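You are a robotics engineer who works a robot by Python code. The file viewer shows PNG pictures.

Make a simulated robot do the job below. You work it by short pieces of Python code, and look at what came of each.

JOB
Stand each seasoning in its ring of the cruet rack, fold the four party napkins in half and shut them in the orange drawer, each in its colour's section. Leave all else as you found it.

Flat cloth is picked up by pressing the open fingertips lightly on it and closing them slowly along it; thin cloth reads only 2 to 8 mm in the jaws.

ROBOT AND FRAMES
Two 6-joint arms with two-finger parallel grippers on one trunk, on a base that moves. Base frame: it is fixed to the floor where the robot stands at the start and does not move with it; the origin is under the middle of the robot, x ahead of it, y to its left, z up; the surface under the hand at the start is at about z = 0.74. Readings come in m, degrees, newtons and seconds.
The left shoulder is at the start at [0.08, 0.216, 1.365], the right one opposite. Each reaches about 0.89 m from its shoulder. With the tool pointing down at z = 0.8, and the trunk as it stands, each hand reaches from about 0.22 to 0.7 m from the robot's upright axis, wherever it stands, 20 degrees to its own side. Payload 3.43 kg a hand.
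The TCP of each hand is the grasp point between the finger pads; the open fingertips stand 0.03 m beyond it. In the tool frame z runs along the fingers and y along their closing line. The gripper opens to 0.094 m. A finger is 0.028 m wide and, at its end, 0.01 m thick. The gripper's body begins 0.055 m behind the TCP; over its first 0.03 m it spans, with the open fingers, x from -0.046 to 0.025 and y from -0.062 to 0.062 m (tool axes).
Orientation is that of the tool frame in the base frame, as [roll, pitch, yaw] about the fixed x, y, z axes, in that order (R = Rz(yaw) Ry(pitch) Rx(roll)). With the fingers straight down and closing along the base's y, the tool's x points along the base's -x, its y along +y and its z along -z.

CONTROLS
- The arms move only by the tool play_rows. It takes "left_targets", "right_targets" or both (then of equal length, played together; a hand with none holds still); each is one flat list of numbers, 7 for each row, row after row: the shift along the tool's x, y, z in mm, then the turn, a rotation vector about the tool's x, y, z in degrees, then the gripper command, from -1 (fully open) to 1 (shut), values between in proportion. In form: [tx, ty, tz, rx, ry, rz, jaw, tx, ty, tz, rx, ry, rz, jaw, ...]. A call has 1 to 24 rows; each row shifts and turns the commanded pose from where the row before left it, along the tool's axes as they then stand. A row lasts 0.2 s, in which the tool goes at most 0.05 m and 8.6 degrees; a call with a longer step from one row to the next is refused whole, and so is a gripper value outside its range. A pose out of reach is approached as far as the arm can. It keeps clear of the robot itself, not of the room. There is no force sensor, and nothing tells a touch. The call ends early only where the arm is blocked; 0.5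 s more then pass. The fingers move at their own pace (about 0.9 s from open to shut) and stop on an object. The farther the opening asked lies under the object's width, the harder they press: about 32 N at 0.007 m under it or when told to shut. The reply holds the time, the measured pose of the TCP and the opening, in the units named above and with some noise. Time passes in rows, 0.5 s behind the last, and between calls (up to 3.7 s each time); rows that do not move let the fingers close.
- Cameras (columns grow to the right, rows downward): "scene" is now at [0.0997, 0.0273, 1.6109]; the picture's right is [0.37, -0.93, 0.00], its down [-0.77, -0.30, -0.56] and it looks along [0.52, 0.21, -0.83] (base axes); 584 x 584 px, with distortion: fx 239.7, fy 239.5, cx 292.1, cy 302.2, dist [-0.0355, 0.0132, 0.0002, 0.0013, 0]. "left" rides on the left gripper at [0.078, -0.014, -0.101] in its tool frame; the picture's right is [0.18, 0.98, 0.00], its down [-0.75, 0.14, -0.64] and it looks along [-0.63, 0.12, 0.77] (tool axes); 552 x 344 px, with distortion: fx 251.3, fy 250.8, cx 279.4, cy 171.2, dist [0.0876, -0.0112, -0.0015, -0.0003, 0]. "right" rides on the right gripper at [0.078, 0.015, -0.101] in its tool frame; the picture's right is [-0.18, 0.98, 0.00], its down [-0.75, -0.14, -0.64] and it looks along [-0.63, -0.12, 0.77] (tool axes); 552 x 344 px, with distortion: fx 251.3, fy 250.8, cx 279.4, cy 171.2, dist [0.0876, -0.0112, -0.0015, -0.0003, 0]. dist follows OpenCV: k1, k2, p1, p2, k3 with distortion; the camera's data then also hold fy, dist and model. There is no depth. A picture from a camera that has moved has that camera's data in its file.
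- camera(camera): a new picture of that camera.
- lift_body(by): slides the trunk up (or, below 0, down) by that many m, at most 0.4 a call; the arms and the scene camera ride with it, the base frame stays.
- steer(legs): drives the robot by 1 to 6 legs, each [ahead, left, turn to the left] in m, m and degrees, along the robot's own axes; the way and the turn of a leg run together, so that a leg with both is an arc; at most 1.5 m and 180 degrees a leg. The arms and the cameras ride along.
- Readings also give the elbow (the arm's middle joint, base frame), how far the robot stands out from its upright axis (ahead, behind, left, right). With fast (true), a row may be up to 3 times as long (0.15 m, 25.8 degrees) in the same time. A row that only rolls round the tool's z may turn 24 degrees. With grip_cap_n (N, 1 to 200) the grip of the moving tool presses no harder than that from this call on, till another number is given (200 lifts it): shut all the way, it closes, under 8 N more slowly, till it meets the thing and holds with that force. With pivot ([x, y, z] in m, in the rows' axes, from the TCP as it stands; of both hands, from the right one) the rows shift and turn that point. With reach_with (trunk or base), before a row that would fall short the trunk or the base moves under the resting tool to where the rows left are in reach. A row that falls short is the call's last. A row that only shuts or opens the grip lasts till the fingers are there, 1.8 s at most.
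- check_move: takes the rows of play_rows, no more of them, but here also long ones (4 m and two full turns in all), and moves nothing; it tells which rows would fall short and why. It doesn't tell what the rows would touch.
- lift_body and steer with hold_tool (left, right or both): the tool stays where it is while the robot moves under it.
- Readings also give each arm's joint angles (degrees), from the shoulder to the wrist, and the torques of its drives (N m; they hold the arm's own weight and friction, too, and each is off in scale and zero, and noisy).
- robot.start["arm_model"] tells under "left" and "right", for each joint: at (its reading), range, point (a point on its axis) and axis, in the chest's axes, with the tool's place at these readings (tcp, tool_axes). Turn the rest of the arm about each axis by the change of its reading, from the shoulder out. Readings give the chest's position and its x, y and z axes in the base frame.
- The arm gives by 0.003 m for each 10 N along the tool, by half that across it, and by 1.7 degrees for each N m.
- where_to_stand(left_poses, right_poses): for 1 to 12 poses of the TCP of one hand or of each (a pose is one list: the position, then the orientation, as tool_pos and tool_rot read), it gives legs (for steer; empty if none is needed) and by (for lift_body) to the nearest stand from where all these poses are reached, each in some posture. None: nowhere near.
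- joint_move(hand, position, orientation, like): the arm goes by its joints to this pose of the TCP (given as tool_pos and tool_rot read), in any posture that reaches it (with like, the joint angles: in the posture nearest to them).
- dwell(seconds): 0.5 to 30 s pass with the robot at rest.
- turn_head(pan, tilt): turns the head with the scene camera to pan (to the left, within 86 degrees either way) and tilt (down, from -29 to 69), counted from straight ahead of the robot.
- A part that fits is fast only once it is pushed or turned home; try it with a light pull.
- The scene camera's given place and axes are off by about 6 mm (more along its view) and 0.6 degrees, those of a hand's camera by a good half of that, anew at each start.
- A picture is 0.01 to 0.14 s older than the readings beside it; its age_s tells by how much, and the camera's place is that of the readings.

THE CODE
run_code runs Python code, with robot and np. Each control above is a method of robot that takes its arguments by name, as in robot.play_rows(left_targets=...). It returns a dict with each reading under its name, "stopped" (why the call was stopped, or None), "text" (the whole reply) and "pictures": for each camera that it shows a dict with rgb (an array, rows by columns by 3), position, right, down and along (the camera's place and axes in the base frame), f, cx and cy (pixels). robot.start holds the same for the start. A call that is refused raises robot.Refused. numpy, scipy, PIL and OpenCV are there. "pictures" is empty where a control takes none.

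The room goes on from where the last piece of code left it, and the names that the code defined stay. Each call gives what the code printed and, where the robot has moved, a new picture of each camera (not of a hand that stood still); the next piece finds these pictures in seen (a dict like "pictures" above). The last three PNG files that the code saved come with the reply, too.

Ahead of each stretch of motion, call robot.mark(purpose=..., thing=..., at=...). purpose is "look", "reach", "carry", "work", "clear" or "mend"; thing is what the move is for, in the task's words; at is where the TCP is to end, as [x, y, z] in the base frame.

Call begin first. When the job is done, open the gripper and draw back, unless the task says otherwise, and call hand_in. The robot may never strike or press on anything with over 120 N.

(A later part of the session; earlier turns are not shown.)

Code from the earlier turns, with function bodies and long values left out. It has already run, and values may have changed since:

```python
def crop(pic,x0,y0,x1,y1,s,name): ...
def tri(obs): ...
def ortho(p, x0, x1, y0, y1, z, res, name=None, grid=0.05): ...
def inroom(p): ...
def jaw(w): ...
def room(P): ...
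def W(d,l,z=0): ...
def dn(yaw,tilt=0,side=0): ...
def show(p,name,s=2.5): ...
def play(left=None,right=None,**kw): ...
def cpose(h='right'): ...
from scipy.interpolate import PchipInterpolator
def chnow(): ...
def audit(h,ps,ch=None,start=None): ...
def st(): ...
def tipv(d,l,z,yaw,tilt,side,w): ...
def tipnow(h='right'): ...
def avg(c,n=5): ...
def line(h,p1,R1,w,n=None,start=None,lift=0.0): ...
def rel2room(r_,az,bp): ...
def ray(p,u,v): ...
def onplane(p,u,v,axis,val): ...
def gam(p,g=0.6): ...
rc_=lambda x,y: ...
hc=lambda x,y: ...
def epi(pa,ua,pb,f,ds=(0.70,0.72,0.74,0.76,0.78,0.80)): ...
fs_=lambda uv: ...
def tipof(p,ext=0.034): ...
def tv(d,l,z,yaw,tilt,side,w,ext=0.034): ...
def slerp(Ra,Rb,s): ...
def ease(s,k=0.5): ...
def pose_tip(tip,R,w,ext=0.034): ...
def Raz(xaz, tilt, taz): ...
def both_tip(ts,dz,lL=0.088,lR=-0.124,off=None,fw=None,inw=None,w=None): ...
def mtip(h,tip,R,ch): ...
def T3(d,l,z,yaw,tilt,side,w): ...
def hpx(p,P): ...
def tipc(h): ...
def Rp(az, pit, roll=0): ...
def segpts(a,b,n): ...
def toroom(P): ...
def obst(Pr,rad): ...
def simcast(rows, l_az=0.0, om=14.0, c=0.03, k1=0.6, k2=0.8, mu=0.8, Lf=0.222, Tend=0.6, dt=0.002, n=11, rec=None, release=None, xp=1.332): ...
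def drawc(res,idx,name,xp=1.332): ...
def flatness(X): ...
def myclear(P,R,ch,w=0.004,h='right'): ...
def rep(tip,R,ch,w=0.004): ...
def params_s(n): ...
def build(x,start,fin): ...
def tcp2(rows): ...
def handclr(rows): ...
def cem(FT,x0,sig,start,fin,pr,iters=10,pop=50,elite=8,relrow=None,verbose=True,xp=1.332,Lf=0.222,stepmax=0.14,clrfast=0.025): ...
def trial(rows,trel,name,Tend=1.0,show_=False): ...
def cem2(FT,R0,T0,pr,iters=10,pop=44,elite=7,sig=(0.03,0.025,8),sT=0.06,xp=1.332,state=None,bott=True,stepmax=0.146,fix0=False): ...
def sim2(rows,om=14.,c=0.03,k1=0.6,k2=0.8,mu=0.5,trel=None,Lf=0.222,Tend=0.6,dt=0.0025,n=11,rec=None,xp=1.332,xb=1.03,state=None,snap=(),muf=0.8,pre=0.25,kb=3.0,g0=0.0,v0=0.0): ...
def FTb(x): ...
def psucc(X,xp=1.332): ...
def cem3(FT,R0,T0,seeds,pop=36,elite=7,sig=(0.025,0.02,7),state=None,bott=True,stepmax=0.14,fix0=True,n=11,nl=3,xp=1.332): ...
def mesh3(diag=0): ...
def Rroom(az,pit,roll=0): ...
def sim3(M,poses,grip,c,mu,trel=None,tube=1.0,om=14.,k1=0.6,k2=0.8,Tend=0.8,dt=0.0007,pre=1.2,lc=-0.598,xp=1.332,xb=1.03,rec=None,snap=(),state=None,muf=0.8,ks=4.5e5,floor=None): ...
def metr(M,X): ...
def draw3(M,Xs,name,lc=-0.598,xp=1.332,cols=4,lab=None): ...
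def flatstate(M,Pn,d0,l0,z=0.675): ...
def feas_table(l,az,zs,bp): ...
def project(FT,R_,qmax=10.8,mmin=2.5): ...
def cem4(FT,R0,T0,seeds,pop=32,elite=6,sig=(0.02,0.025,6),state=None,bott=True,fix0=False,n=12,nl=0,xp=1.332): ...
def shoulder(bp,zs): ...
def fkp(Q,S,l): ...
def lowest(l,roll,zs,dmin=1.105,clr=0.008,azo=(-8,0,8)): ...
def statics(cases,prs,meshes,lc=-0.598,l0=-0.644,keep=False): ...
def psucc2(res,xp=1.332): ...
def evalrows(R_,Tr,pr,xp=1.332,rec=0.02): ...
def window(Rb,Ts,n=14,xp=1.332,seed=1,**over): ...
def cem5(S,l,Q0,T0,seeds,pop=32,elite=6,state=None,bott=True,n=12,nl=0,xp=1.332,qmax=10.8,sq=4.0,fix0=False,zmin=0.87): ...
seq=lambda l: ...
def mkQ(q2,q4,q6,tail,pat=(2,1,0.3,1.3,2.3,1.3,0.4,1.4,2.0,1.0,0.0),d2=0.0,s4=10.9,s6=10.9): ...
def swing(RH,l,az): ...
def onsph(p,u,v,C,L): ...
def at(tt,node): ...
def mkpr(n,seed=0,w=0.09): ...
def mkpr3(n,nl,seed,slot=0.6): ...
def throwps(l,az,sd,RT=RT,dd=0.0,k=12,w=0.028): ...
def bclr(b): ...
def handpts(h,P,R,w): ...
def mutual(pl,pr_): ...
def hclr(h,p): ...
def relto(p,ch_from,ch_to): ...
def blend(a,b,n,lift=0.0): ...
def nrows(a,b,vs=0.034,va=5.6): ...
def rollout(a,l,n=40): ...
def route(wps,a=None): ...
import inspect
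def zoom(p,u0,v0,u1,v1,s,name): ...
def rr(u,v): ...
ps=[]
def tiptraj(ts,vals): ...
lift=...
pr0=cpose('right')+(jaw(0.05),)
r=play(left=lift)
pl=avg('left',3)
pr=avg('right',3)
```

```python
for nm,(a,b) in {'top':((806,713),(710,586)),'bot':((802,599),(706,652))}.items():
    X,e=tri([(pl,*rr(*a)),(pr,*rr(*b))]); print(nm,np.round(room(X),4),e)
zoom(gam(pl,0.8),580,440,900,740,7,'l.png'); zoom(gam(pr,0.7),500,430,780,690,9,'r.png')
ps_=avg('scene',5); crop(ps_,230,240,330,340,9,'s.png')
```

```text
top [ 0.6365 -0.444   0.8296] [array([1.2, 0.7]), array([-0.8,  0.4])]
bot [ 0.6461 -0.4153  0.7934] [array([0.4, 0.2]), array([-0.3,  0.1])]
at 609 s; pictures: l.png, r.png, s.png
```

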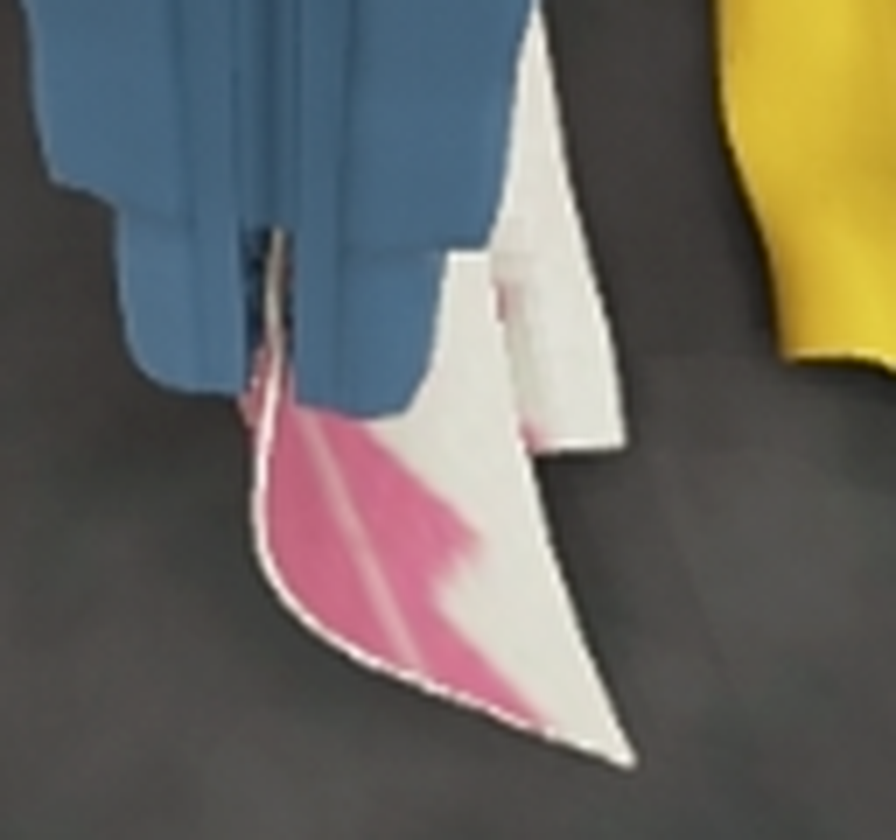

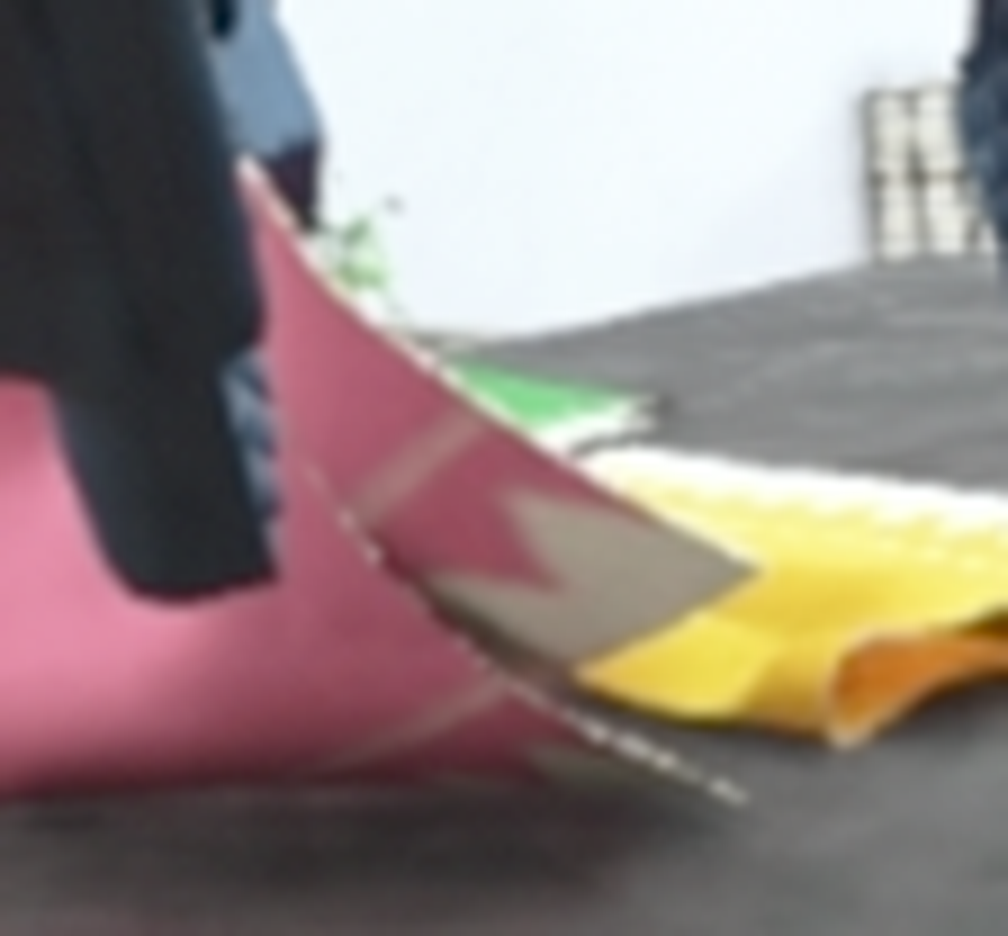

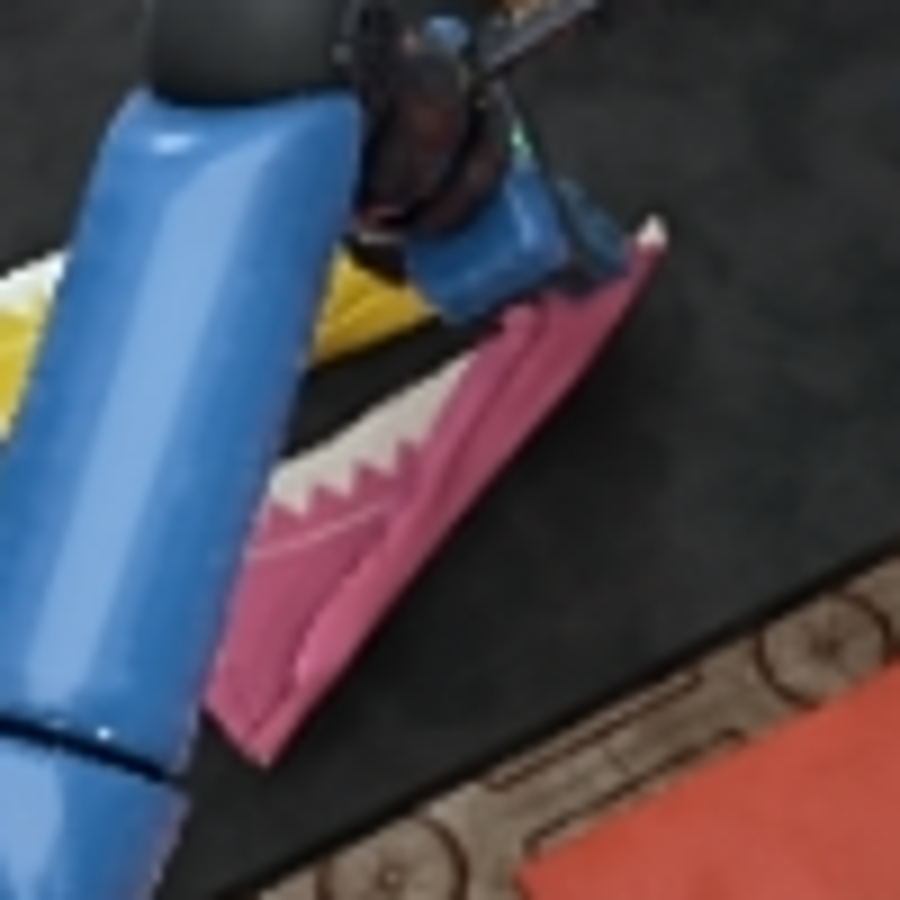

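```python
ps=tiptraj([0,4,7,10,12],[(0.598,-0.390,0.878,80,-30,-8,0),(0.560,-0.392,0.848,84,-20,-5,0),(0.535,-0.394,0.818,88,-10,-2,0),(0.520,-0.395,0.797,90,-4,0,0),(0.517,-0.395,0.7892,90,-3,0.5,0)])
audit('left',ps)
robot.mark(purpose='mend',thing='pink napkin',at=[float(x) for x in ps[-1][0]])
r=play(left=ps); print(r['bad'],st(),tipnow('left'))
pl=avg('left',3); pr=avg('right',3)
ortho(inroom(pl),0.47,0.67,-0.46,-0.30,0.7905,0.00025,'o.png',grid=0.02); zoom(gam(pr,0.8),240,540,760,820,6,'r.png')
ortho(inroom(avg('scene',4)),0.44,0.70,-0.48,-0.10,0.79,0.0005,'o2.png')
```

```text
left 12 rows; step 0.014 m 4.1 deg; margin (4.2, 'q4', 11) end q [-41.  37.   0.  52.   2. -87. 149.]
False l z 0.8245 w 0.0023 tq [15.2   3.75  0.51] | r z 0.8901 w 0.0498 tq [20.76  5.58 -0.14] [ 0.5201 -0.3922  0.7945]
at 612 s; pictures: scene, left, o.png, r.png, o2.png
```

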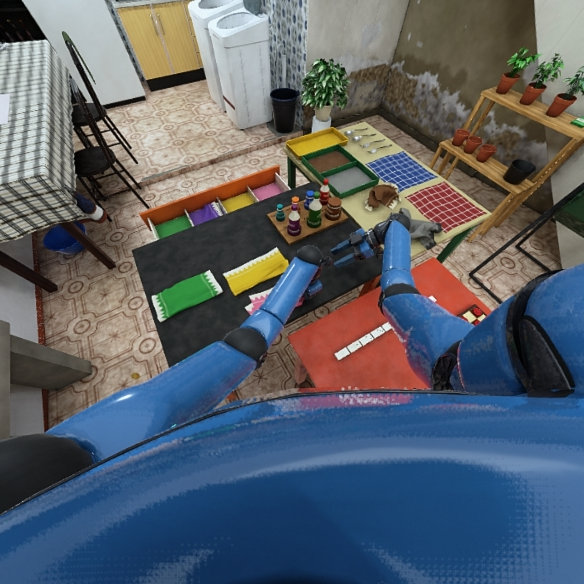

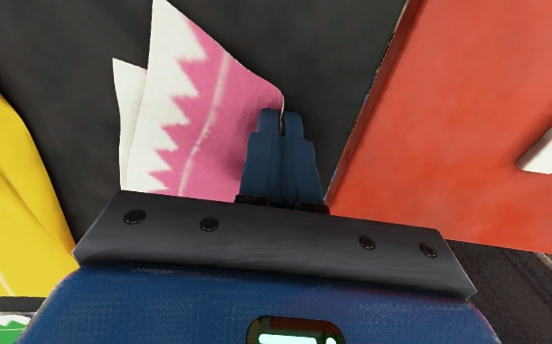

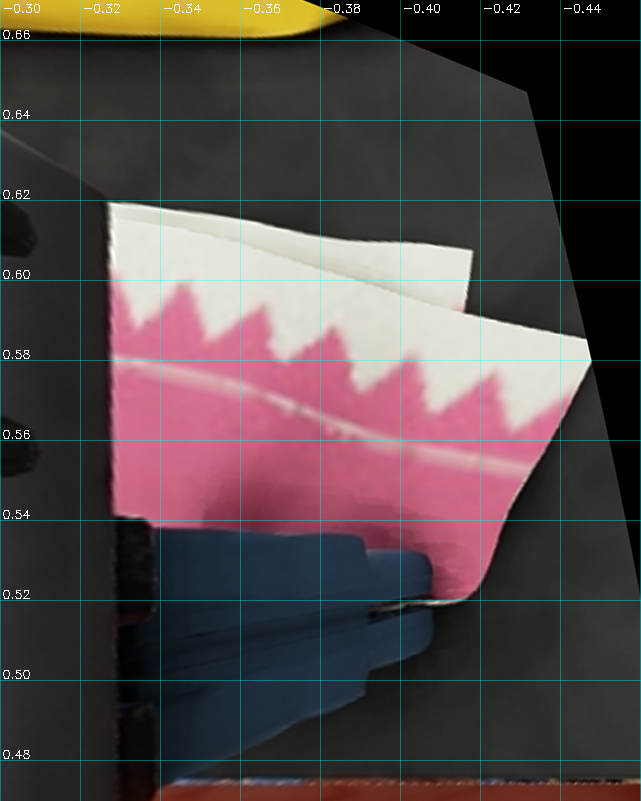

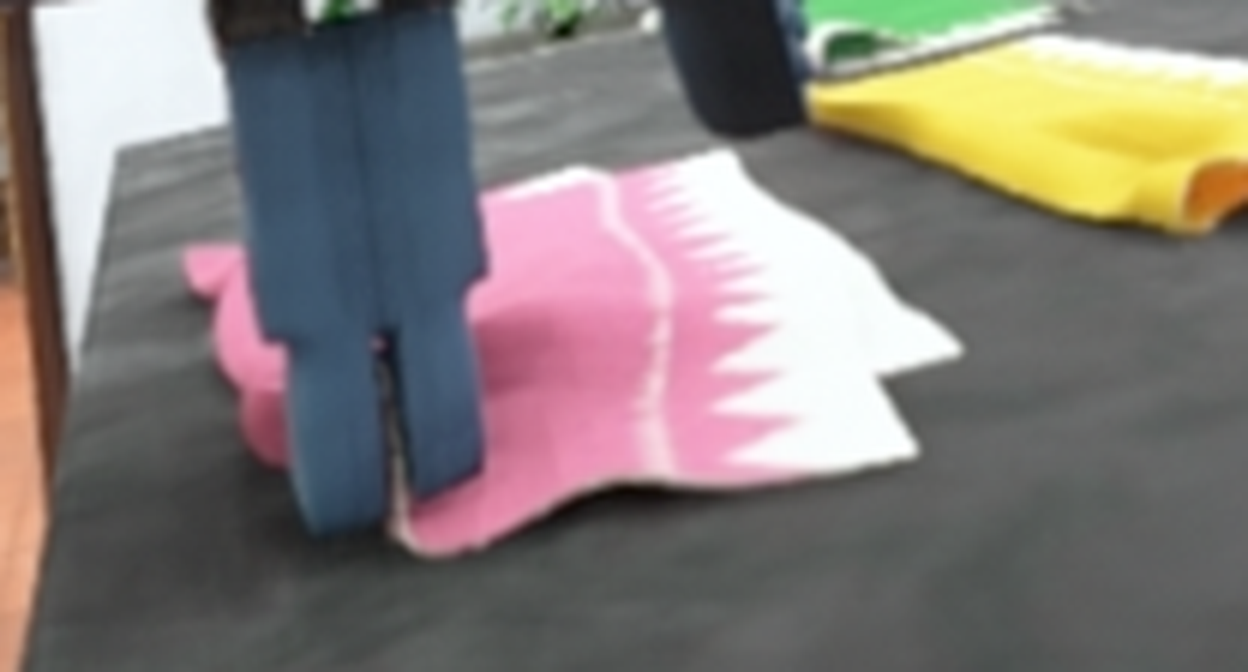

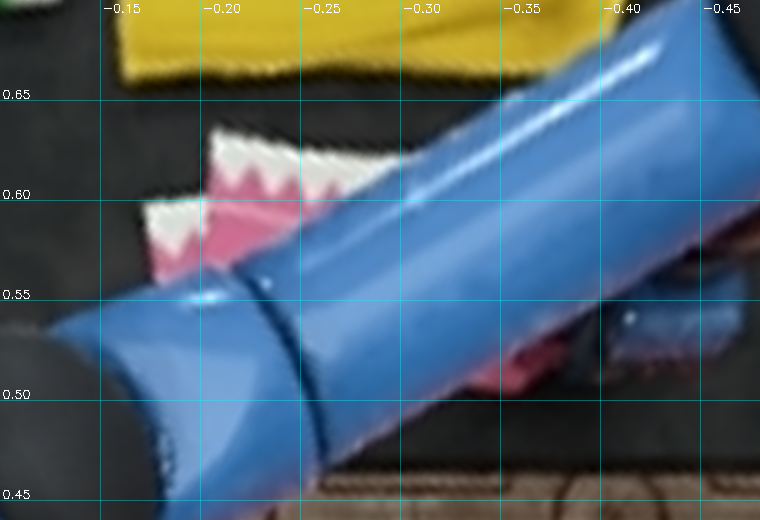

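```python
ws=[0.008,0.015,0.022,0.029,0.036,0.036]
ds=[0.5195,0.522,0.5255,0.529,0.5325,0.536]
ps=[pose_tip((d_,-0.3935+0.010*i/5,0.790),dn(90+6*i/5,-3-1.5*i/5,0.5),w,0.03) for i,(d_,w) in enumerate(zip(ds,ws))]
ps+=tiptraj([0,2,4,8],[(0.536,-0.3835,0.790,96,-4.5,0.5,0.036),(0.537,-0.382,0.803,96,-4.5,0.5,0.036),(0.545,-0.365,0.822,93,-4,0,0.036),(0.572,-0.305,0.835,84,-2,0,0.036)])
audit('left',ps)
r=play(left=ps); print(r['bad'],st(),tipnow('left'))
pl=avg('left',3); pr=avg('right',3); ps_=avg('scene',4)
ortho(inroom(pl),0.47,0.67,-0.47,-0.20,0.7905,0.0003,'o.png',grid=0.02); zoom(gam(pr,0.8),240,500,800,820,5,'r.png')
ortho(inroom(ps_),0.44,0.70,-0.48,-0.10,0.79,0.0005,'o2.png')
```

```text
left 14 rows; step 0.020 m 2.7 deg; margin (3.5, 'q4', 0) end q [ -31.   29.    0.   73.    1. -101.  133.]
False l z 0.8653 w 0.0359 tq [17.84  7.09  0.14] | r z 0.8901 w 0.0498 tq [20.19  5.97 -0.14] [ 0.5719 -0.3042  0.8353]
at 615 s; pictures: scene, left, o.png, r.png, o2.png
```

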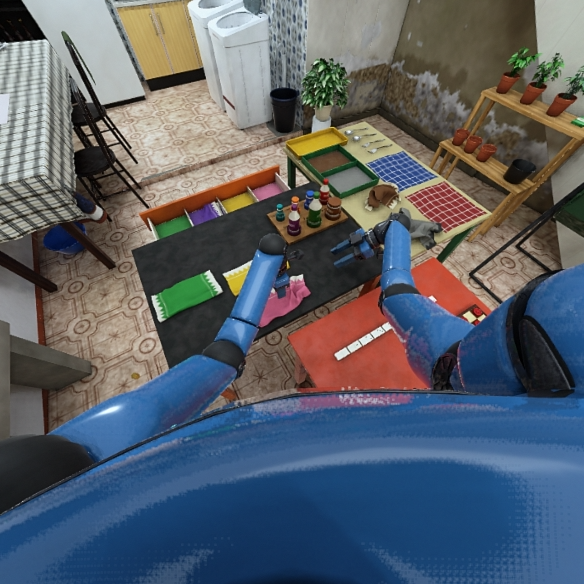

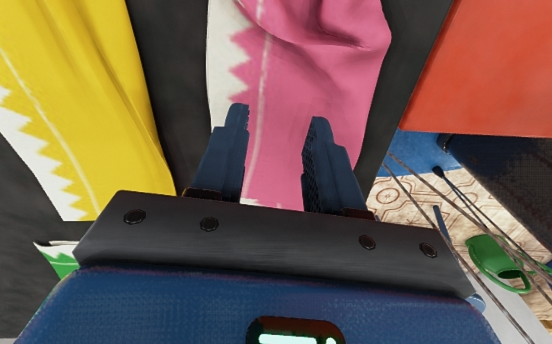

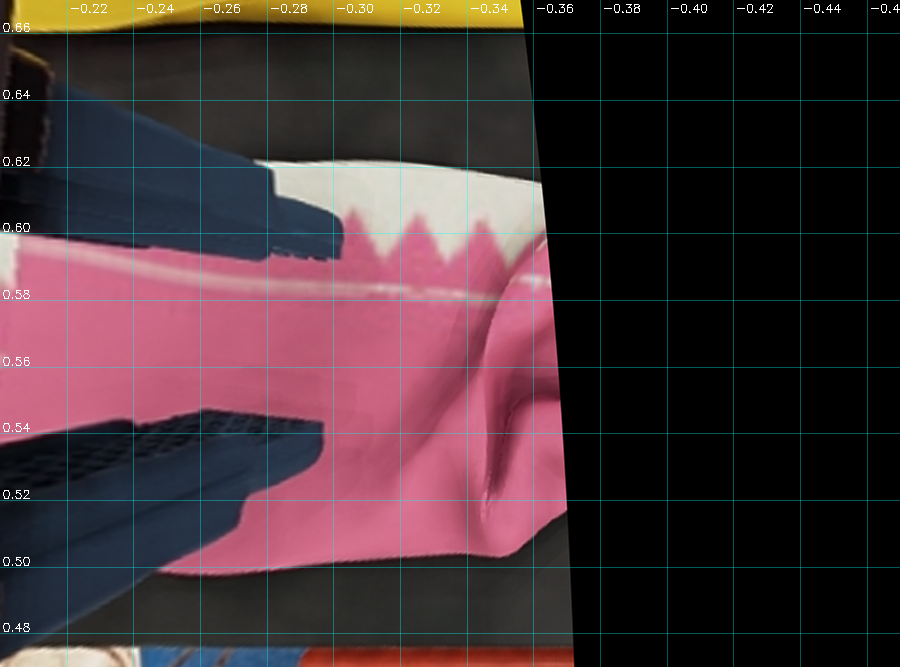

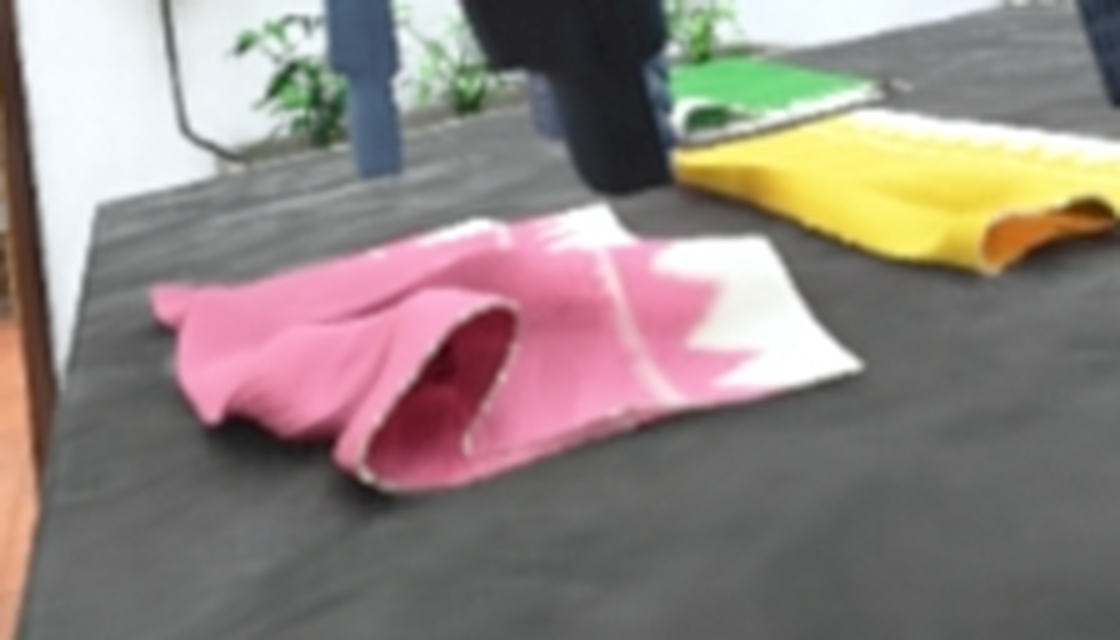

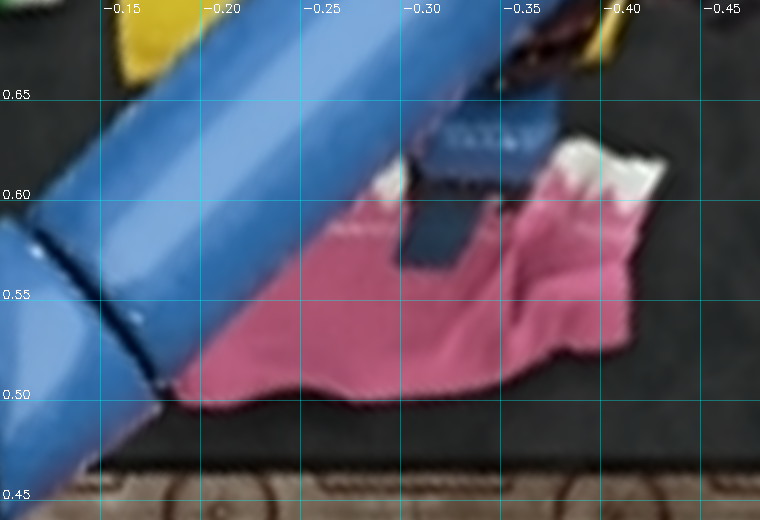

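```python
ps=tiptraj([0,3,5,6,13,14,16],[(0.572,-0.305,0.835,84,-2,0,0.036),(0.573,-0.284,0.806,83,0,0,0.036),(0.573,-0.280,0.7925,83,0,0,0.036),(0.573,-0.280,0.7895,83,0,0,0.036),(0.567,-0.256,0.7895,96,0,0,0.036),(0.567,-0.256,0.7895,96,0,0,0.036),(0.567,-0.257,0.808,96,0,0,0.036)])
ps+=tiptraj([0,2,7],[(0.567,-0.257,0.808,96,0,0,0.036),(0.565,-0.275,0.835,95,-2,0,0.036),(0.545,-0.375,0.86,90,-10,0,0.036)])
audit('left',ps)
r=play(left=ps); print(r['bad'],st(),tipnow('left'))
pl=avg('left',3); pr=avg('right',3); ps_=avg('scene',4)
ortho(inroom(pl),0.47,0.67,-0.47,-0.20,0.7905,0.0003,'o.png',grid=0.02); zoom(gam(pr,0.8),240,500,800,820,5,'r.png')
ortho(inroom(ps_),0.44,0.70,-0.48,-0.10,0.79,0.0005,'o2.png')
```

```text
left 23 rows; step 0.026 m 2.8 deg; margin (10.7, 'q6', 17) end q [-36.  32.   0.  74.   6. -97. 145.]
False l z 0.8873 w 0.0359 tq [19.48  7.23  0.16] | r z 0.8898 w 0.0498 tq [20.68  5.53 -0.17] [ 0.5454 -0.3744  0.8577]
at 620 s; pictures: scene, left, o.png, r.png, o2.png
```

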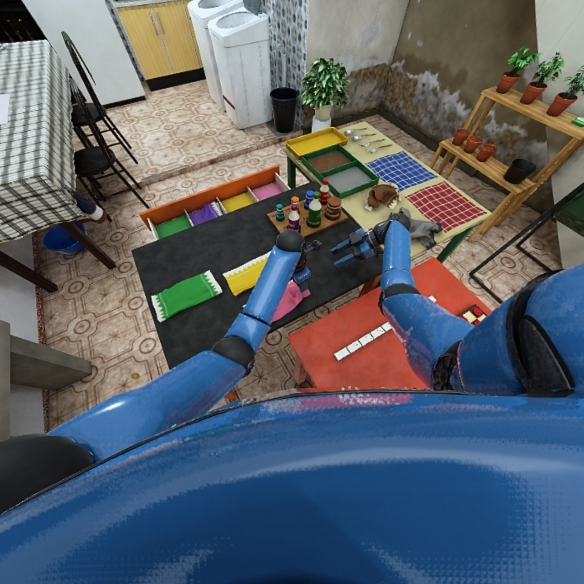

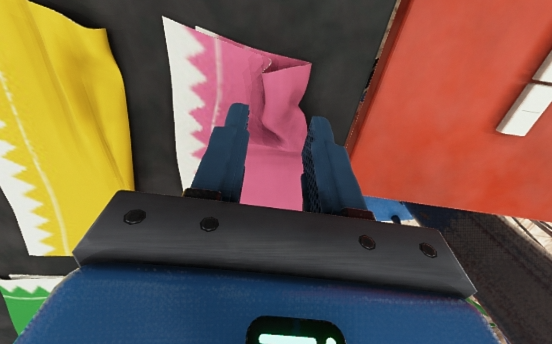

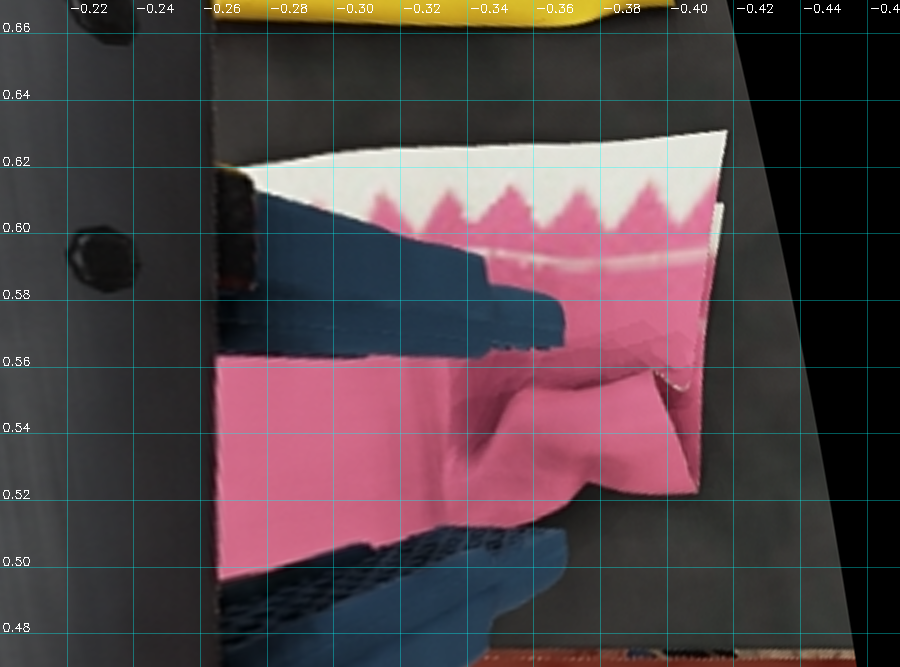

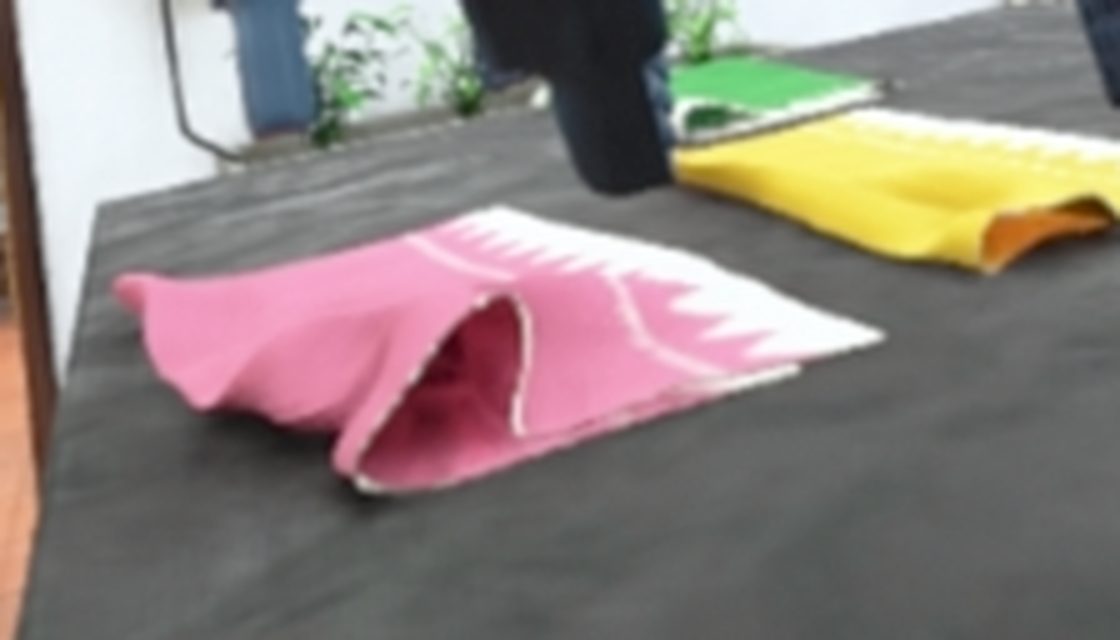

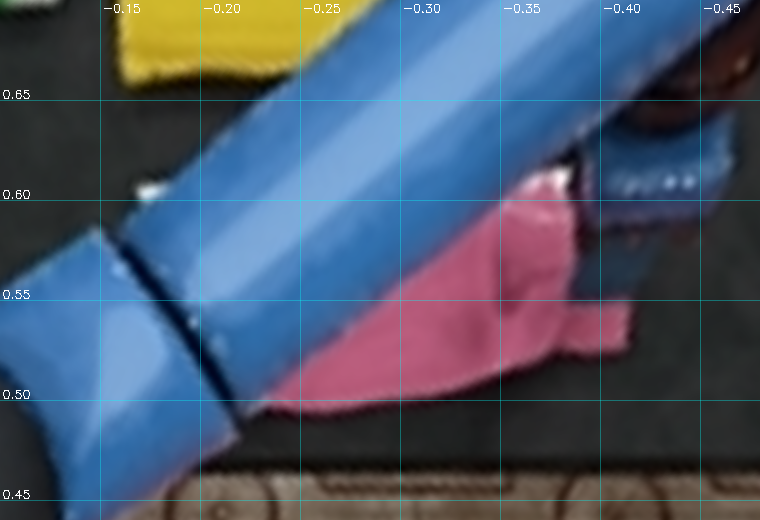

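```python
robot.mark(purpose='reach',thing='pink napkin',at=[float(x) for x in W(0.515,-0.394,0.82)])
w=0.048
def ff(dfar,z,w,tl,sd,l=-0.394): return (dfar-w/2,l,z,90,tl,sd,w)
ps=tiptraj([0,3,5,7,9,11,12],[(0.545,-0.375,0.86,90,-10,0,0.036),ff(0.567,0.826,w,-5,-1),ff(0.563,0.808,w,-3,-1.3),ff(0.553,0.799,w,-2,-1.3),ff(0.543,0.7935,w,-1.5,-1.3),ff(0.539,0.7885,w,-1.5,-1.3),ff(0.539,0.7882,w,-1.5,-1.3)])
audit('left',ps)
r=play(left=ps); print(r['bad'],st(),tipnow('left'))
pl=avg('left',3); pr=avg('right',3)
ortho(inroom(pl),0.47,0.67,-0.46,-0.30,0.7905,0.00025,'o.png',grid=0.02); zoom(gam(pr,0.8),240,540,760,820,6,'r.png')
```

```text
left 12 rows; step 0.016 m 2.0 deg; margin (4.5, 'q4', 11) end q [-42.  36.   0.  53.  -0. -87. 150.]
False l z 0.8206 w 0.0479 tq [15.73  4.77 -0.15] | r z 0.8900 w 0.0498 tq [20.46  5.92 -0.19] [ 0.5172 -0.3947  0.7906]
at 623 s; pictures: scene, left, o.png, r.png
```

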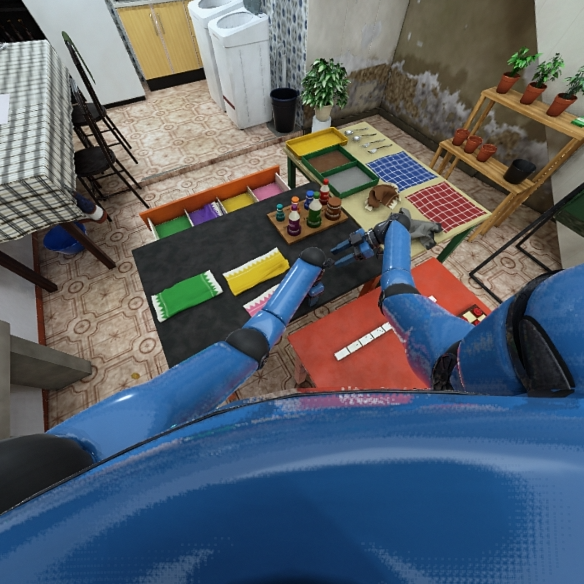

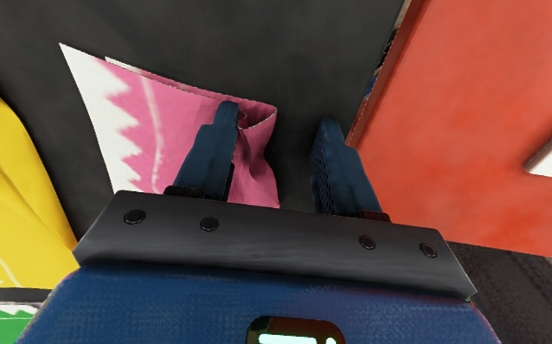

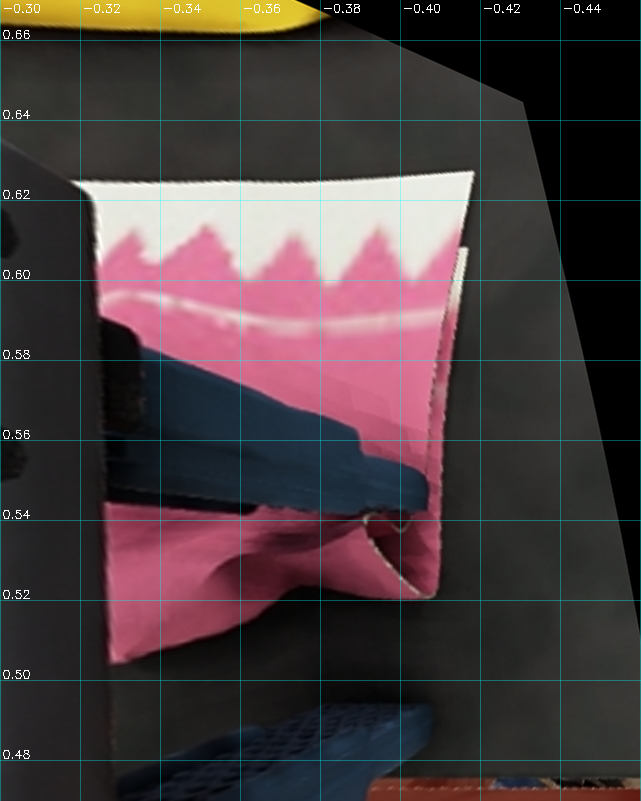

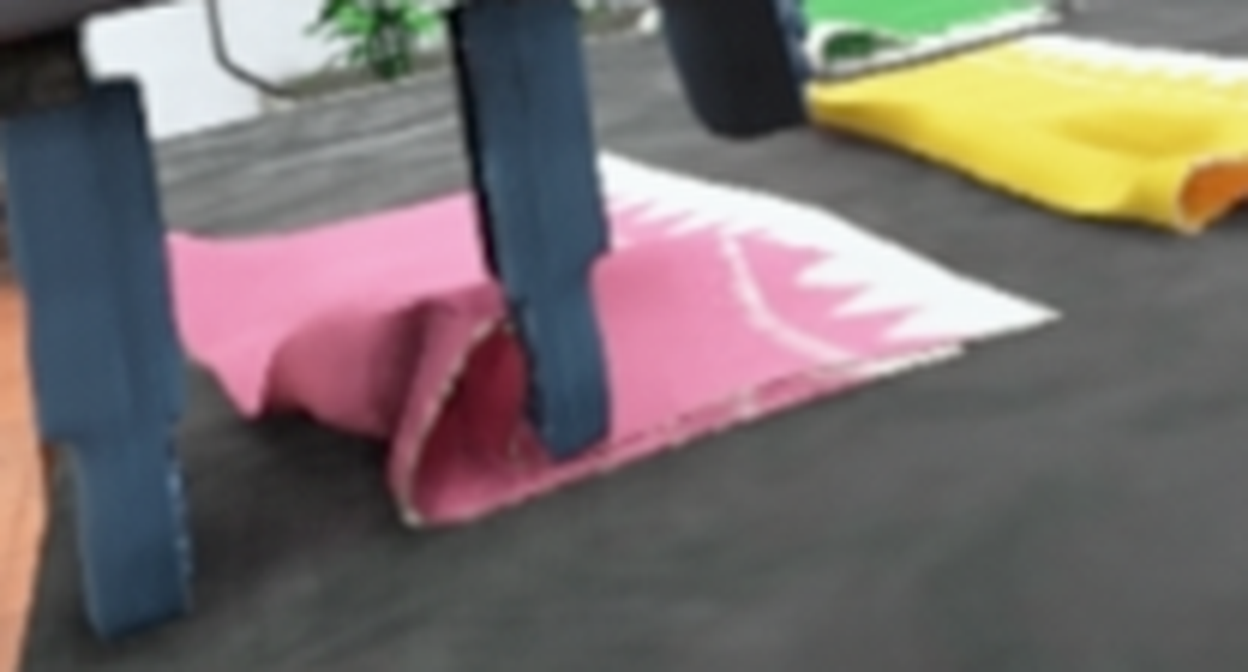

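```python
ws=[0.042,0.036,0.030,0.025,0.020,0.015,0.010,0.005,0,0,0,0]
prev=[0.048]+ws
ps=[]
for i,w_ in enumerate(ws):
    wp=prev[i]; s=min(1,i/9)
    ps.append(pose_tip((0.5405-max(wp,0.003)/2,-0.394,0.7892),dn(90,-1.5-3*s,-1.3-1.2*s),w_,0.03))
audit('left',ps)
r=play(left=ps); print(r['bad'],st(),tipnow('left'))
pl=avg('left',3); pr=avg('right',3)
ortho(inroom(pl),0.47,0.67,-0.46,-0.30,0.7905,0.00025,'o.png',grid=0.02); zoom(gam(pr,0.8),240,540,760,820,6,'r.png')
```

```text
left 12 rows; step 0.003 m 0.4 deg; margin (3.5, 'q4', 3) end q [-40.  37.   0.  52.   0. -84. 148.]
False l z 0.8223 w 0.0054 tq [18.12  5.35  0.59] | r z 0.8906 w 0.0498 tq [20.44  5.77 -0.16] [ 0.5376 -0.3943  0.7924]
at 625 s; pictures: scene, left, o.png, r.png
```

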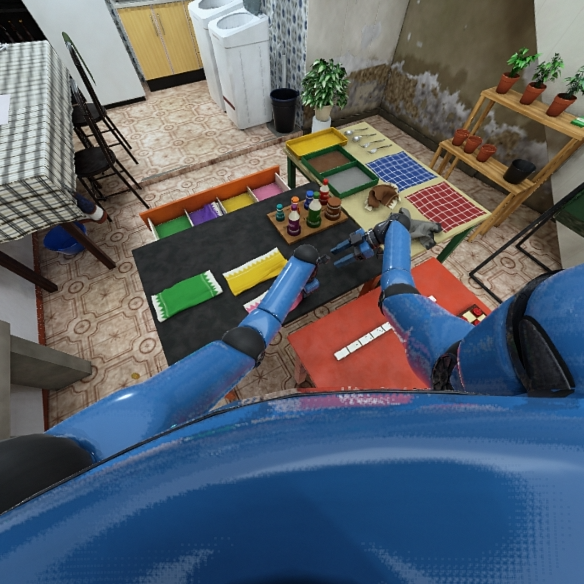

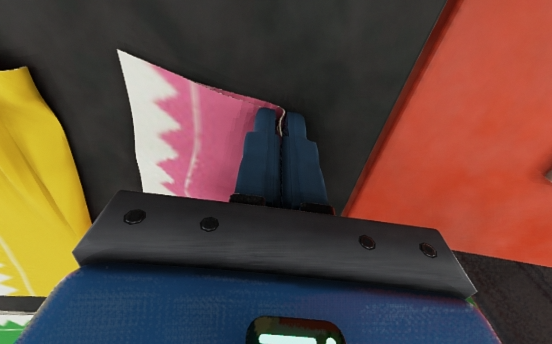

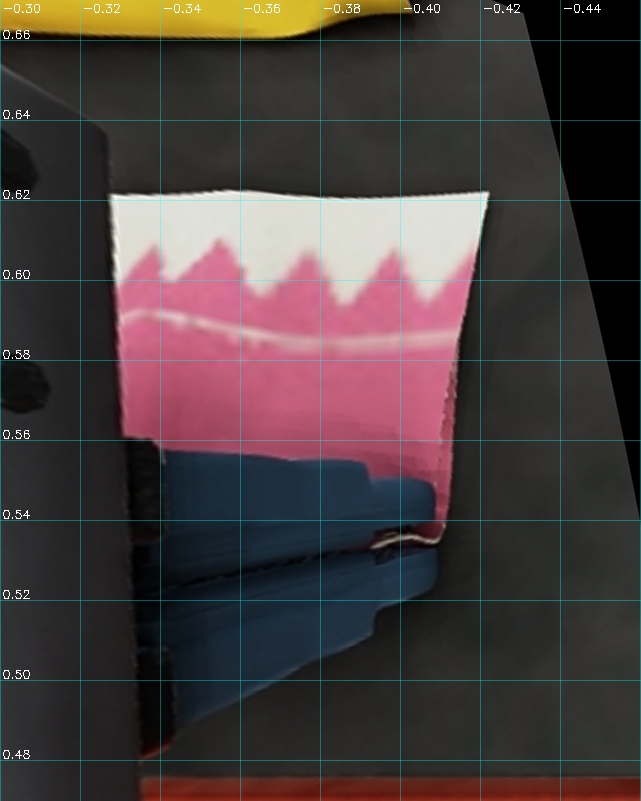

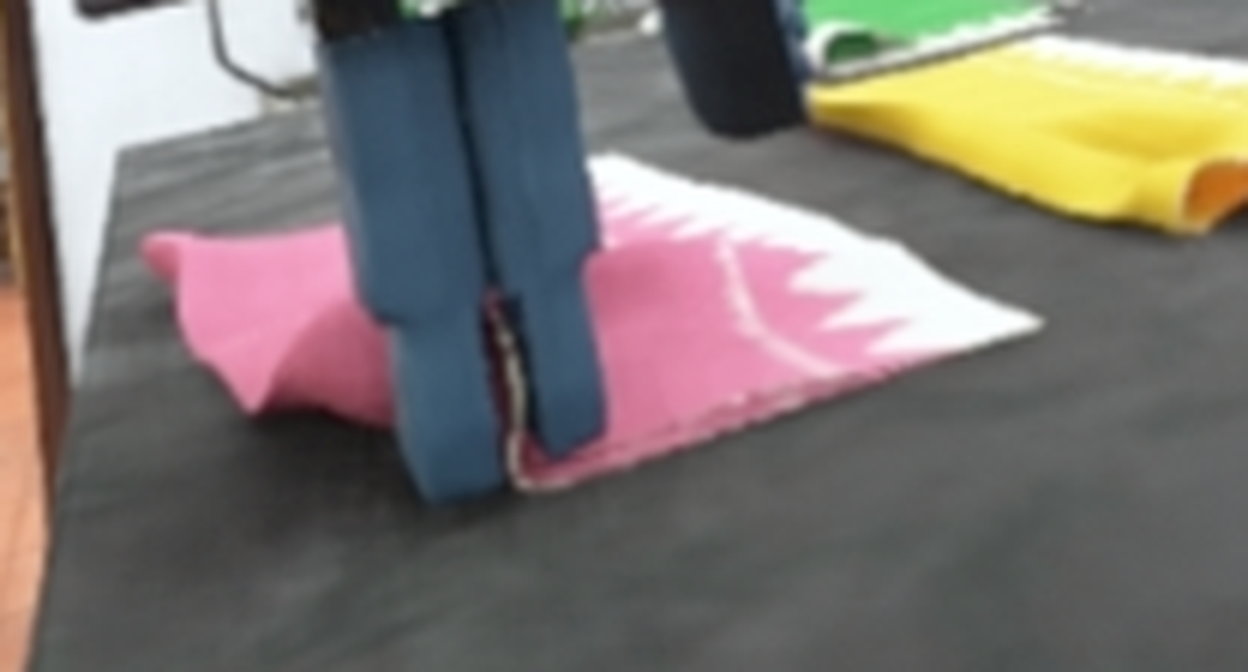

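```python
ps=tiptraj([0,2,5,8,12],[(0.539,-0.394,0.7892,90,-4.5,-2.5,0),(0.539,-0.394,0.802,90,-6,-3,0),(0.547,-0.393,0.832,88,-13,-4,0),(0.566,-0.391,0.863,84,-22,-6,0),(0.592,-0.390,0.882,80,-30,-8,0)])
audit('left',ps)
robot.mark(purpose='carry',thing='pink napkin',at=[float(x) for x in ps[-1][0]])
r=play(left=ps); print(r['bad'],st(),tipnow('left'))
pl=avg('left',3); pr=avg('right',3); ps_=avg('scene',5)
zoom(gam(pl,0.8),580,440,900,740,7,'l.png'); zoom(gam(pr,0.7),300,430,780,690,6,'r.png'); crop(ps_,230,240,330,340,9,'s.png')
```

```text
left 12 rows; step 0.013 m 3.7 deg; margin (5.8, 'q4', 0) end q [-28.  27.   0.  79.  20. -82. 125.]
False l z 0.9077 w 0.0024 tq [18.74  7.53  0.64] | r z 0.8889 w 0.0498 tq [20.46  5.76 -0.16] [ 0.5926 -0.3895  0.882 ]
at 628 s; pictures: scene, left, l.png, r.png, s.png
```

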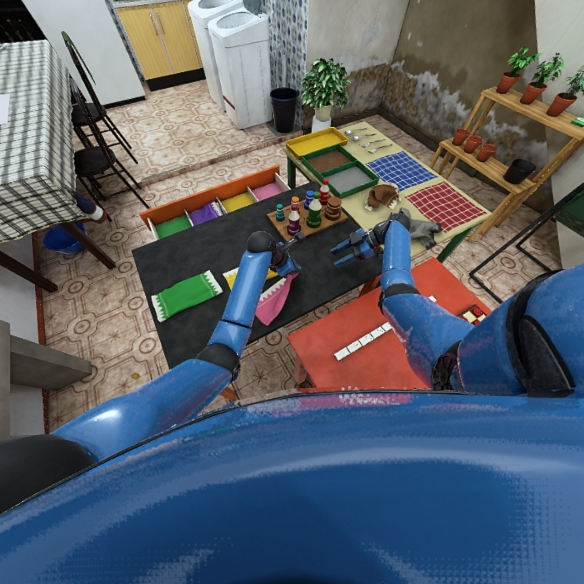

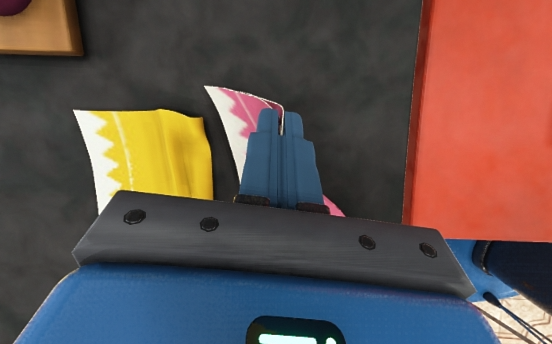

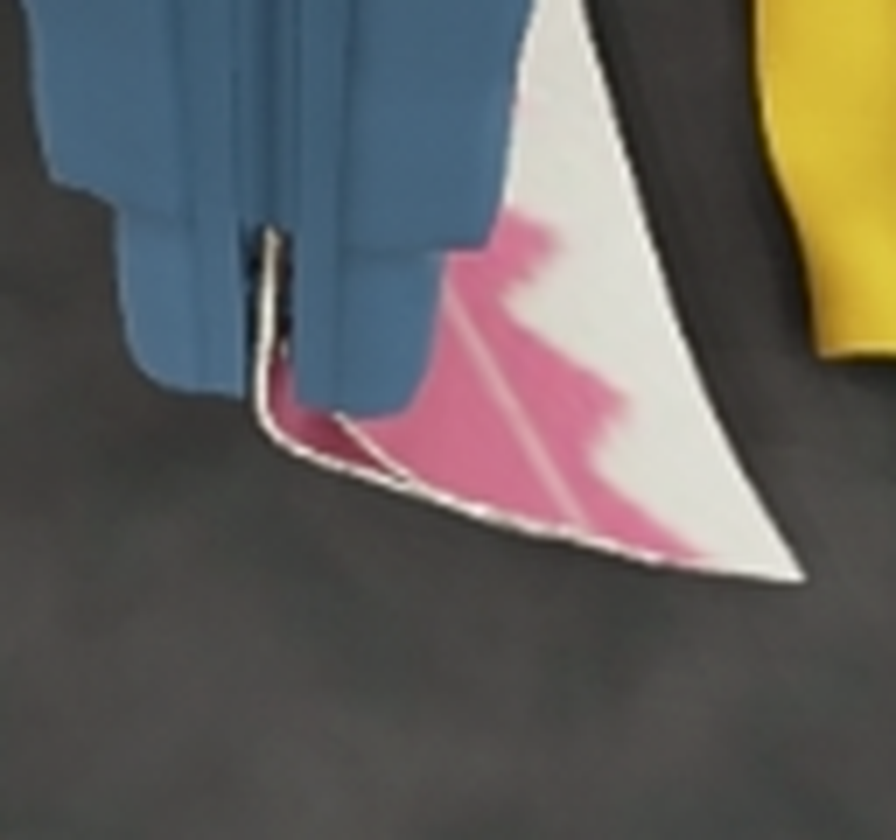

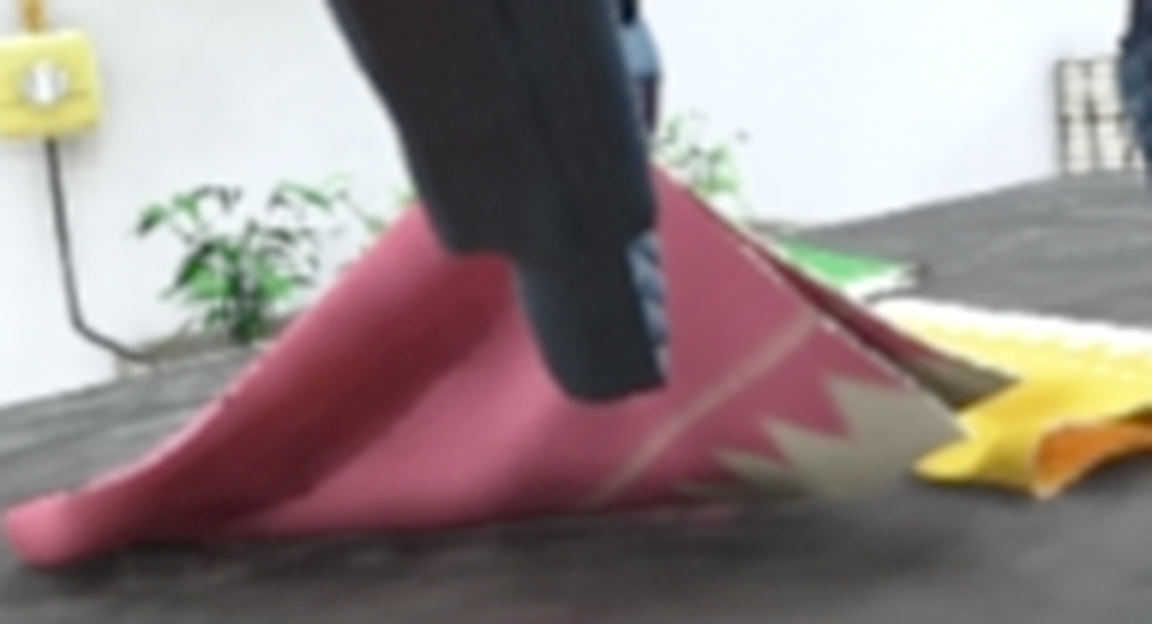

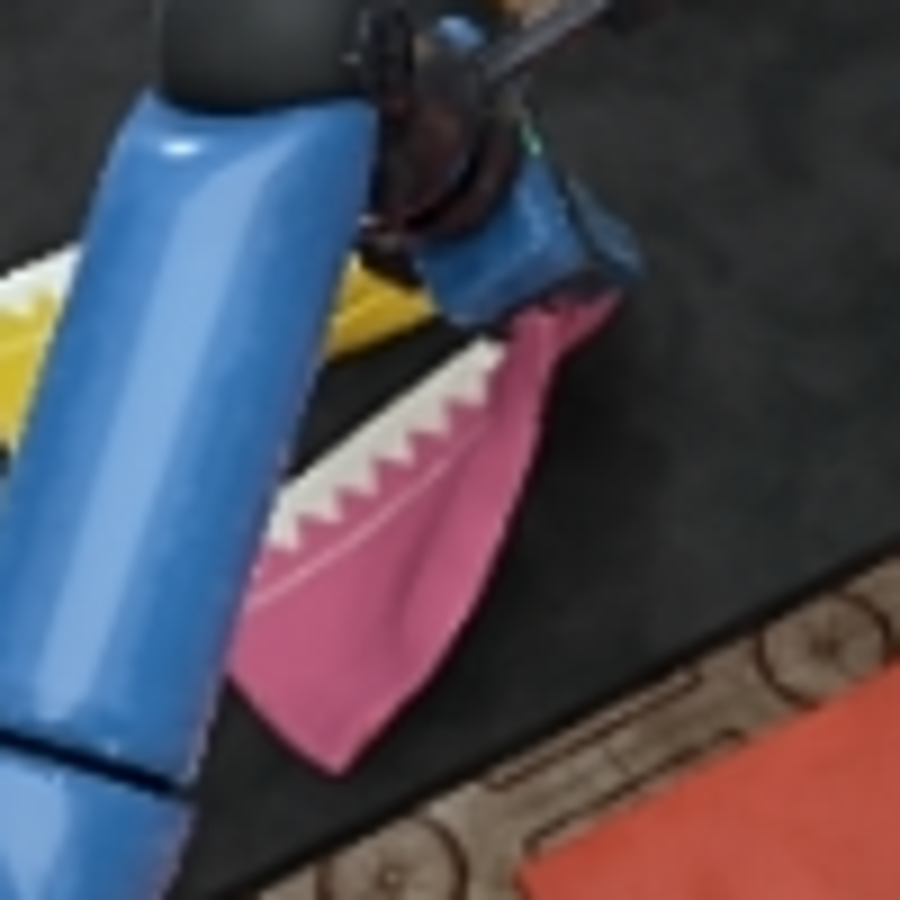

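```python
def zz(u0,v0,s):
    x0,y0=int(u0/2.5),int(v0/2.5)
    return lambda u,v:(551-(x0+(u+0.5)/s-0.5),343-(y0+(v+0.5)/s-0.5))
zl=zz(580,440,7); zr=zz(300,430,6)
for nm,(a,b) in {'top corner':((805,578),(1020,378)),'line':((588,530),(822,315)),'mid':((410,482),(745,232))}.items():
    X,e=tri([(pl,*zl(*a)),(pr,*zr(*b))]); print(nm,np.round(room(X),4),e)
for l_ in (-0.40,-0.41,-0.42):
    d_=ray(pr,*zr(970,435)); o=np.array(pr['position']); a=room(o); b=room(o+d_)-a; print('bottom corner if l=',l_,np.round(a+b*(l_-a[1])/b[1],4))
PL=cpose('left')+(1.0,)
for d_,w_ in ((0.62,0.07),(0.61,0.04),(0.598,0.004)):
  for yw in (66,72,78):
    c=pose_tip((d_,-0.378,0.844),dn(yw,56,0),w_,0.03)
    print(d_,yw,round(mutual(PL,c),4),hclr('right',c),mtip('right',(d_,-0.378,0.844),dn(yw,56,0),chnow()))
```

```text
top corner [ 0.6541 -0.4276  0.8242] [array([0.9, 0.5]), array([-0.5,  0.3])]
line [ 0.6223 -0.4184  0.8434] [array([4.5, 2.1]), array([-2.9,  1.3])]
mid [ 0.6062 -0.4136  0.8598] [array([-2.1, -0.9]), array([ 1.3, -0.4])]
bottom corner if l= -0.4 [ 0.6568 -0.4     0.8082]
bottom corner if l= -0.41 [ 0.651  -0.41    0.8112]
bottom corner if l= -0.42 [ 0.6451 -0.42    0.8143]
0.62 66 0.0052 (0.036, 'table')  14.2 q4
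0.62 72 0.0047 (0.036, 'table')   7.0 q4
0.62 78 0.0062 (0.036, 'table')  -1.5 q4
0.61 66 0.0046 (0.036, 'table')  16.9 q4
0.61 72 0.0067 (0.036, 'table')  10.2 q4
0.61 78 0.0067 (0.036, 'table')   2.5 q4
0.598 66 0.0067 (0.036, 'table')  19.6 q6
0.598 72 0.0076 (0.036, 'table')  13.8 q4
0.598 78 0.0079 (0.036, 'table')   6.7 q4
at 628 s; pictures: none, as the robot has not moved
```

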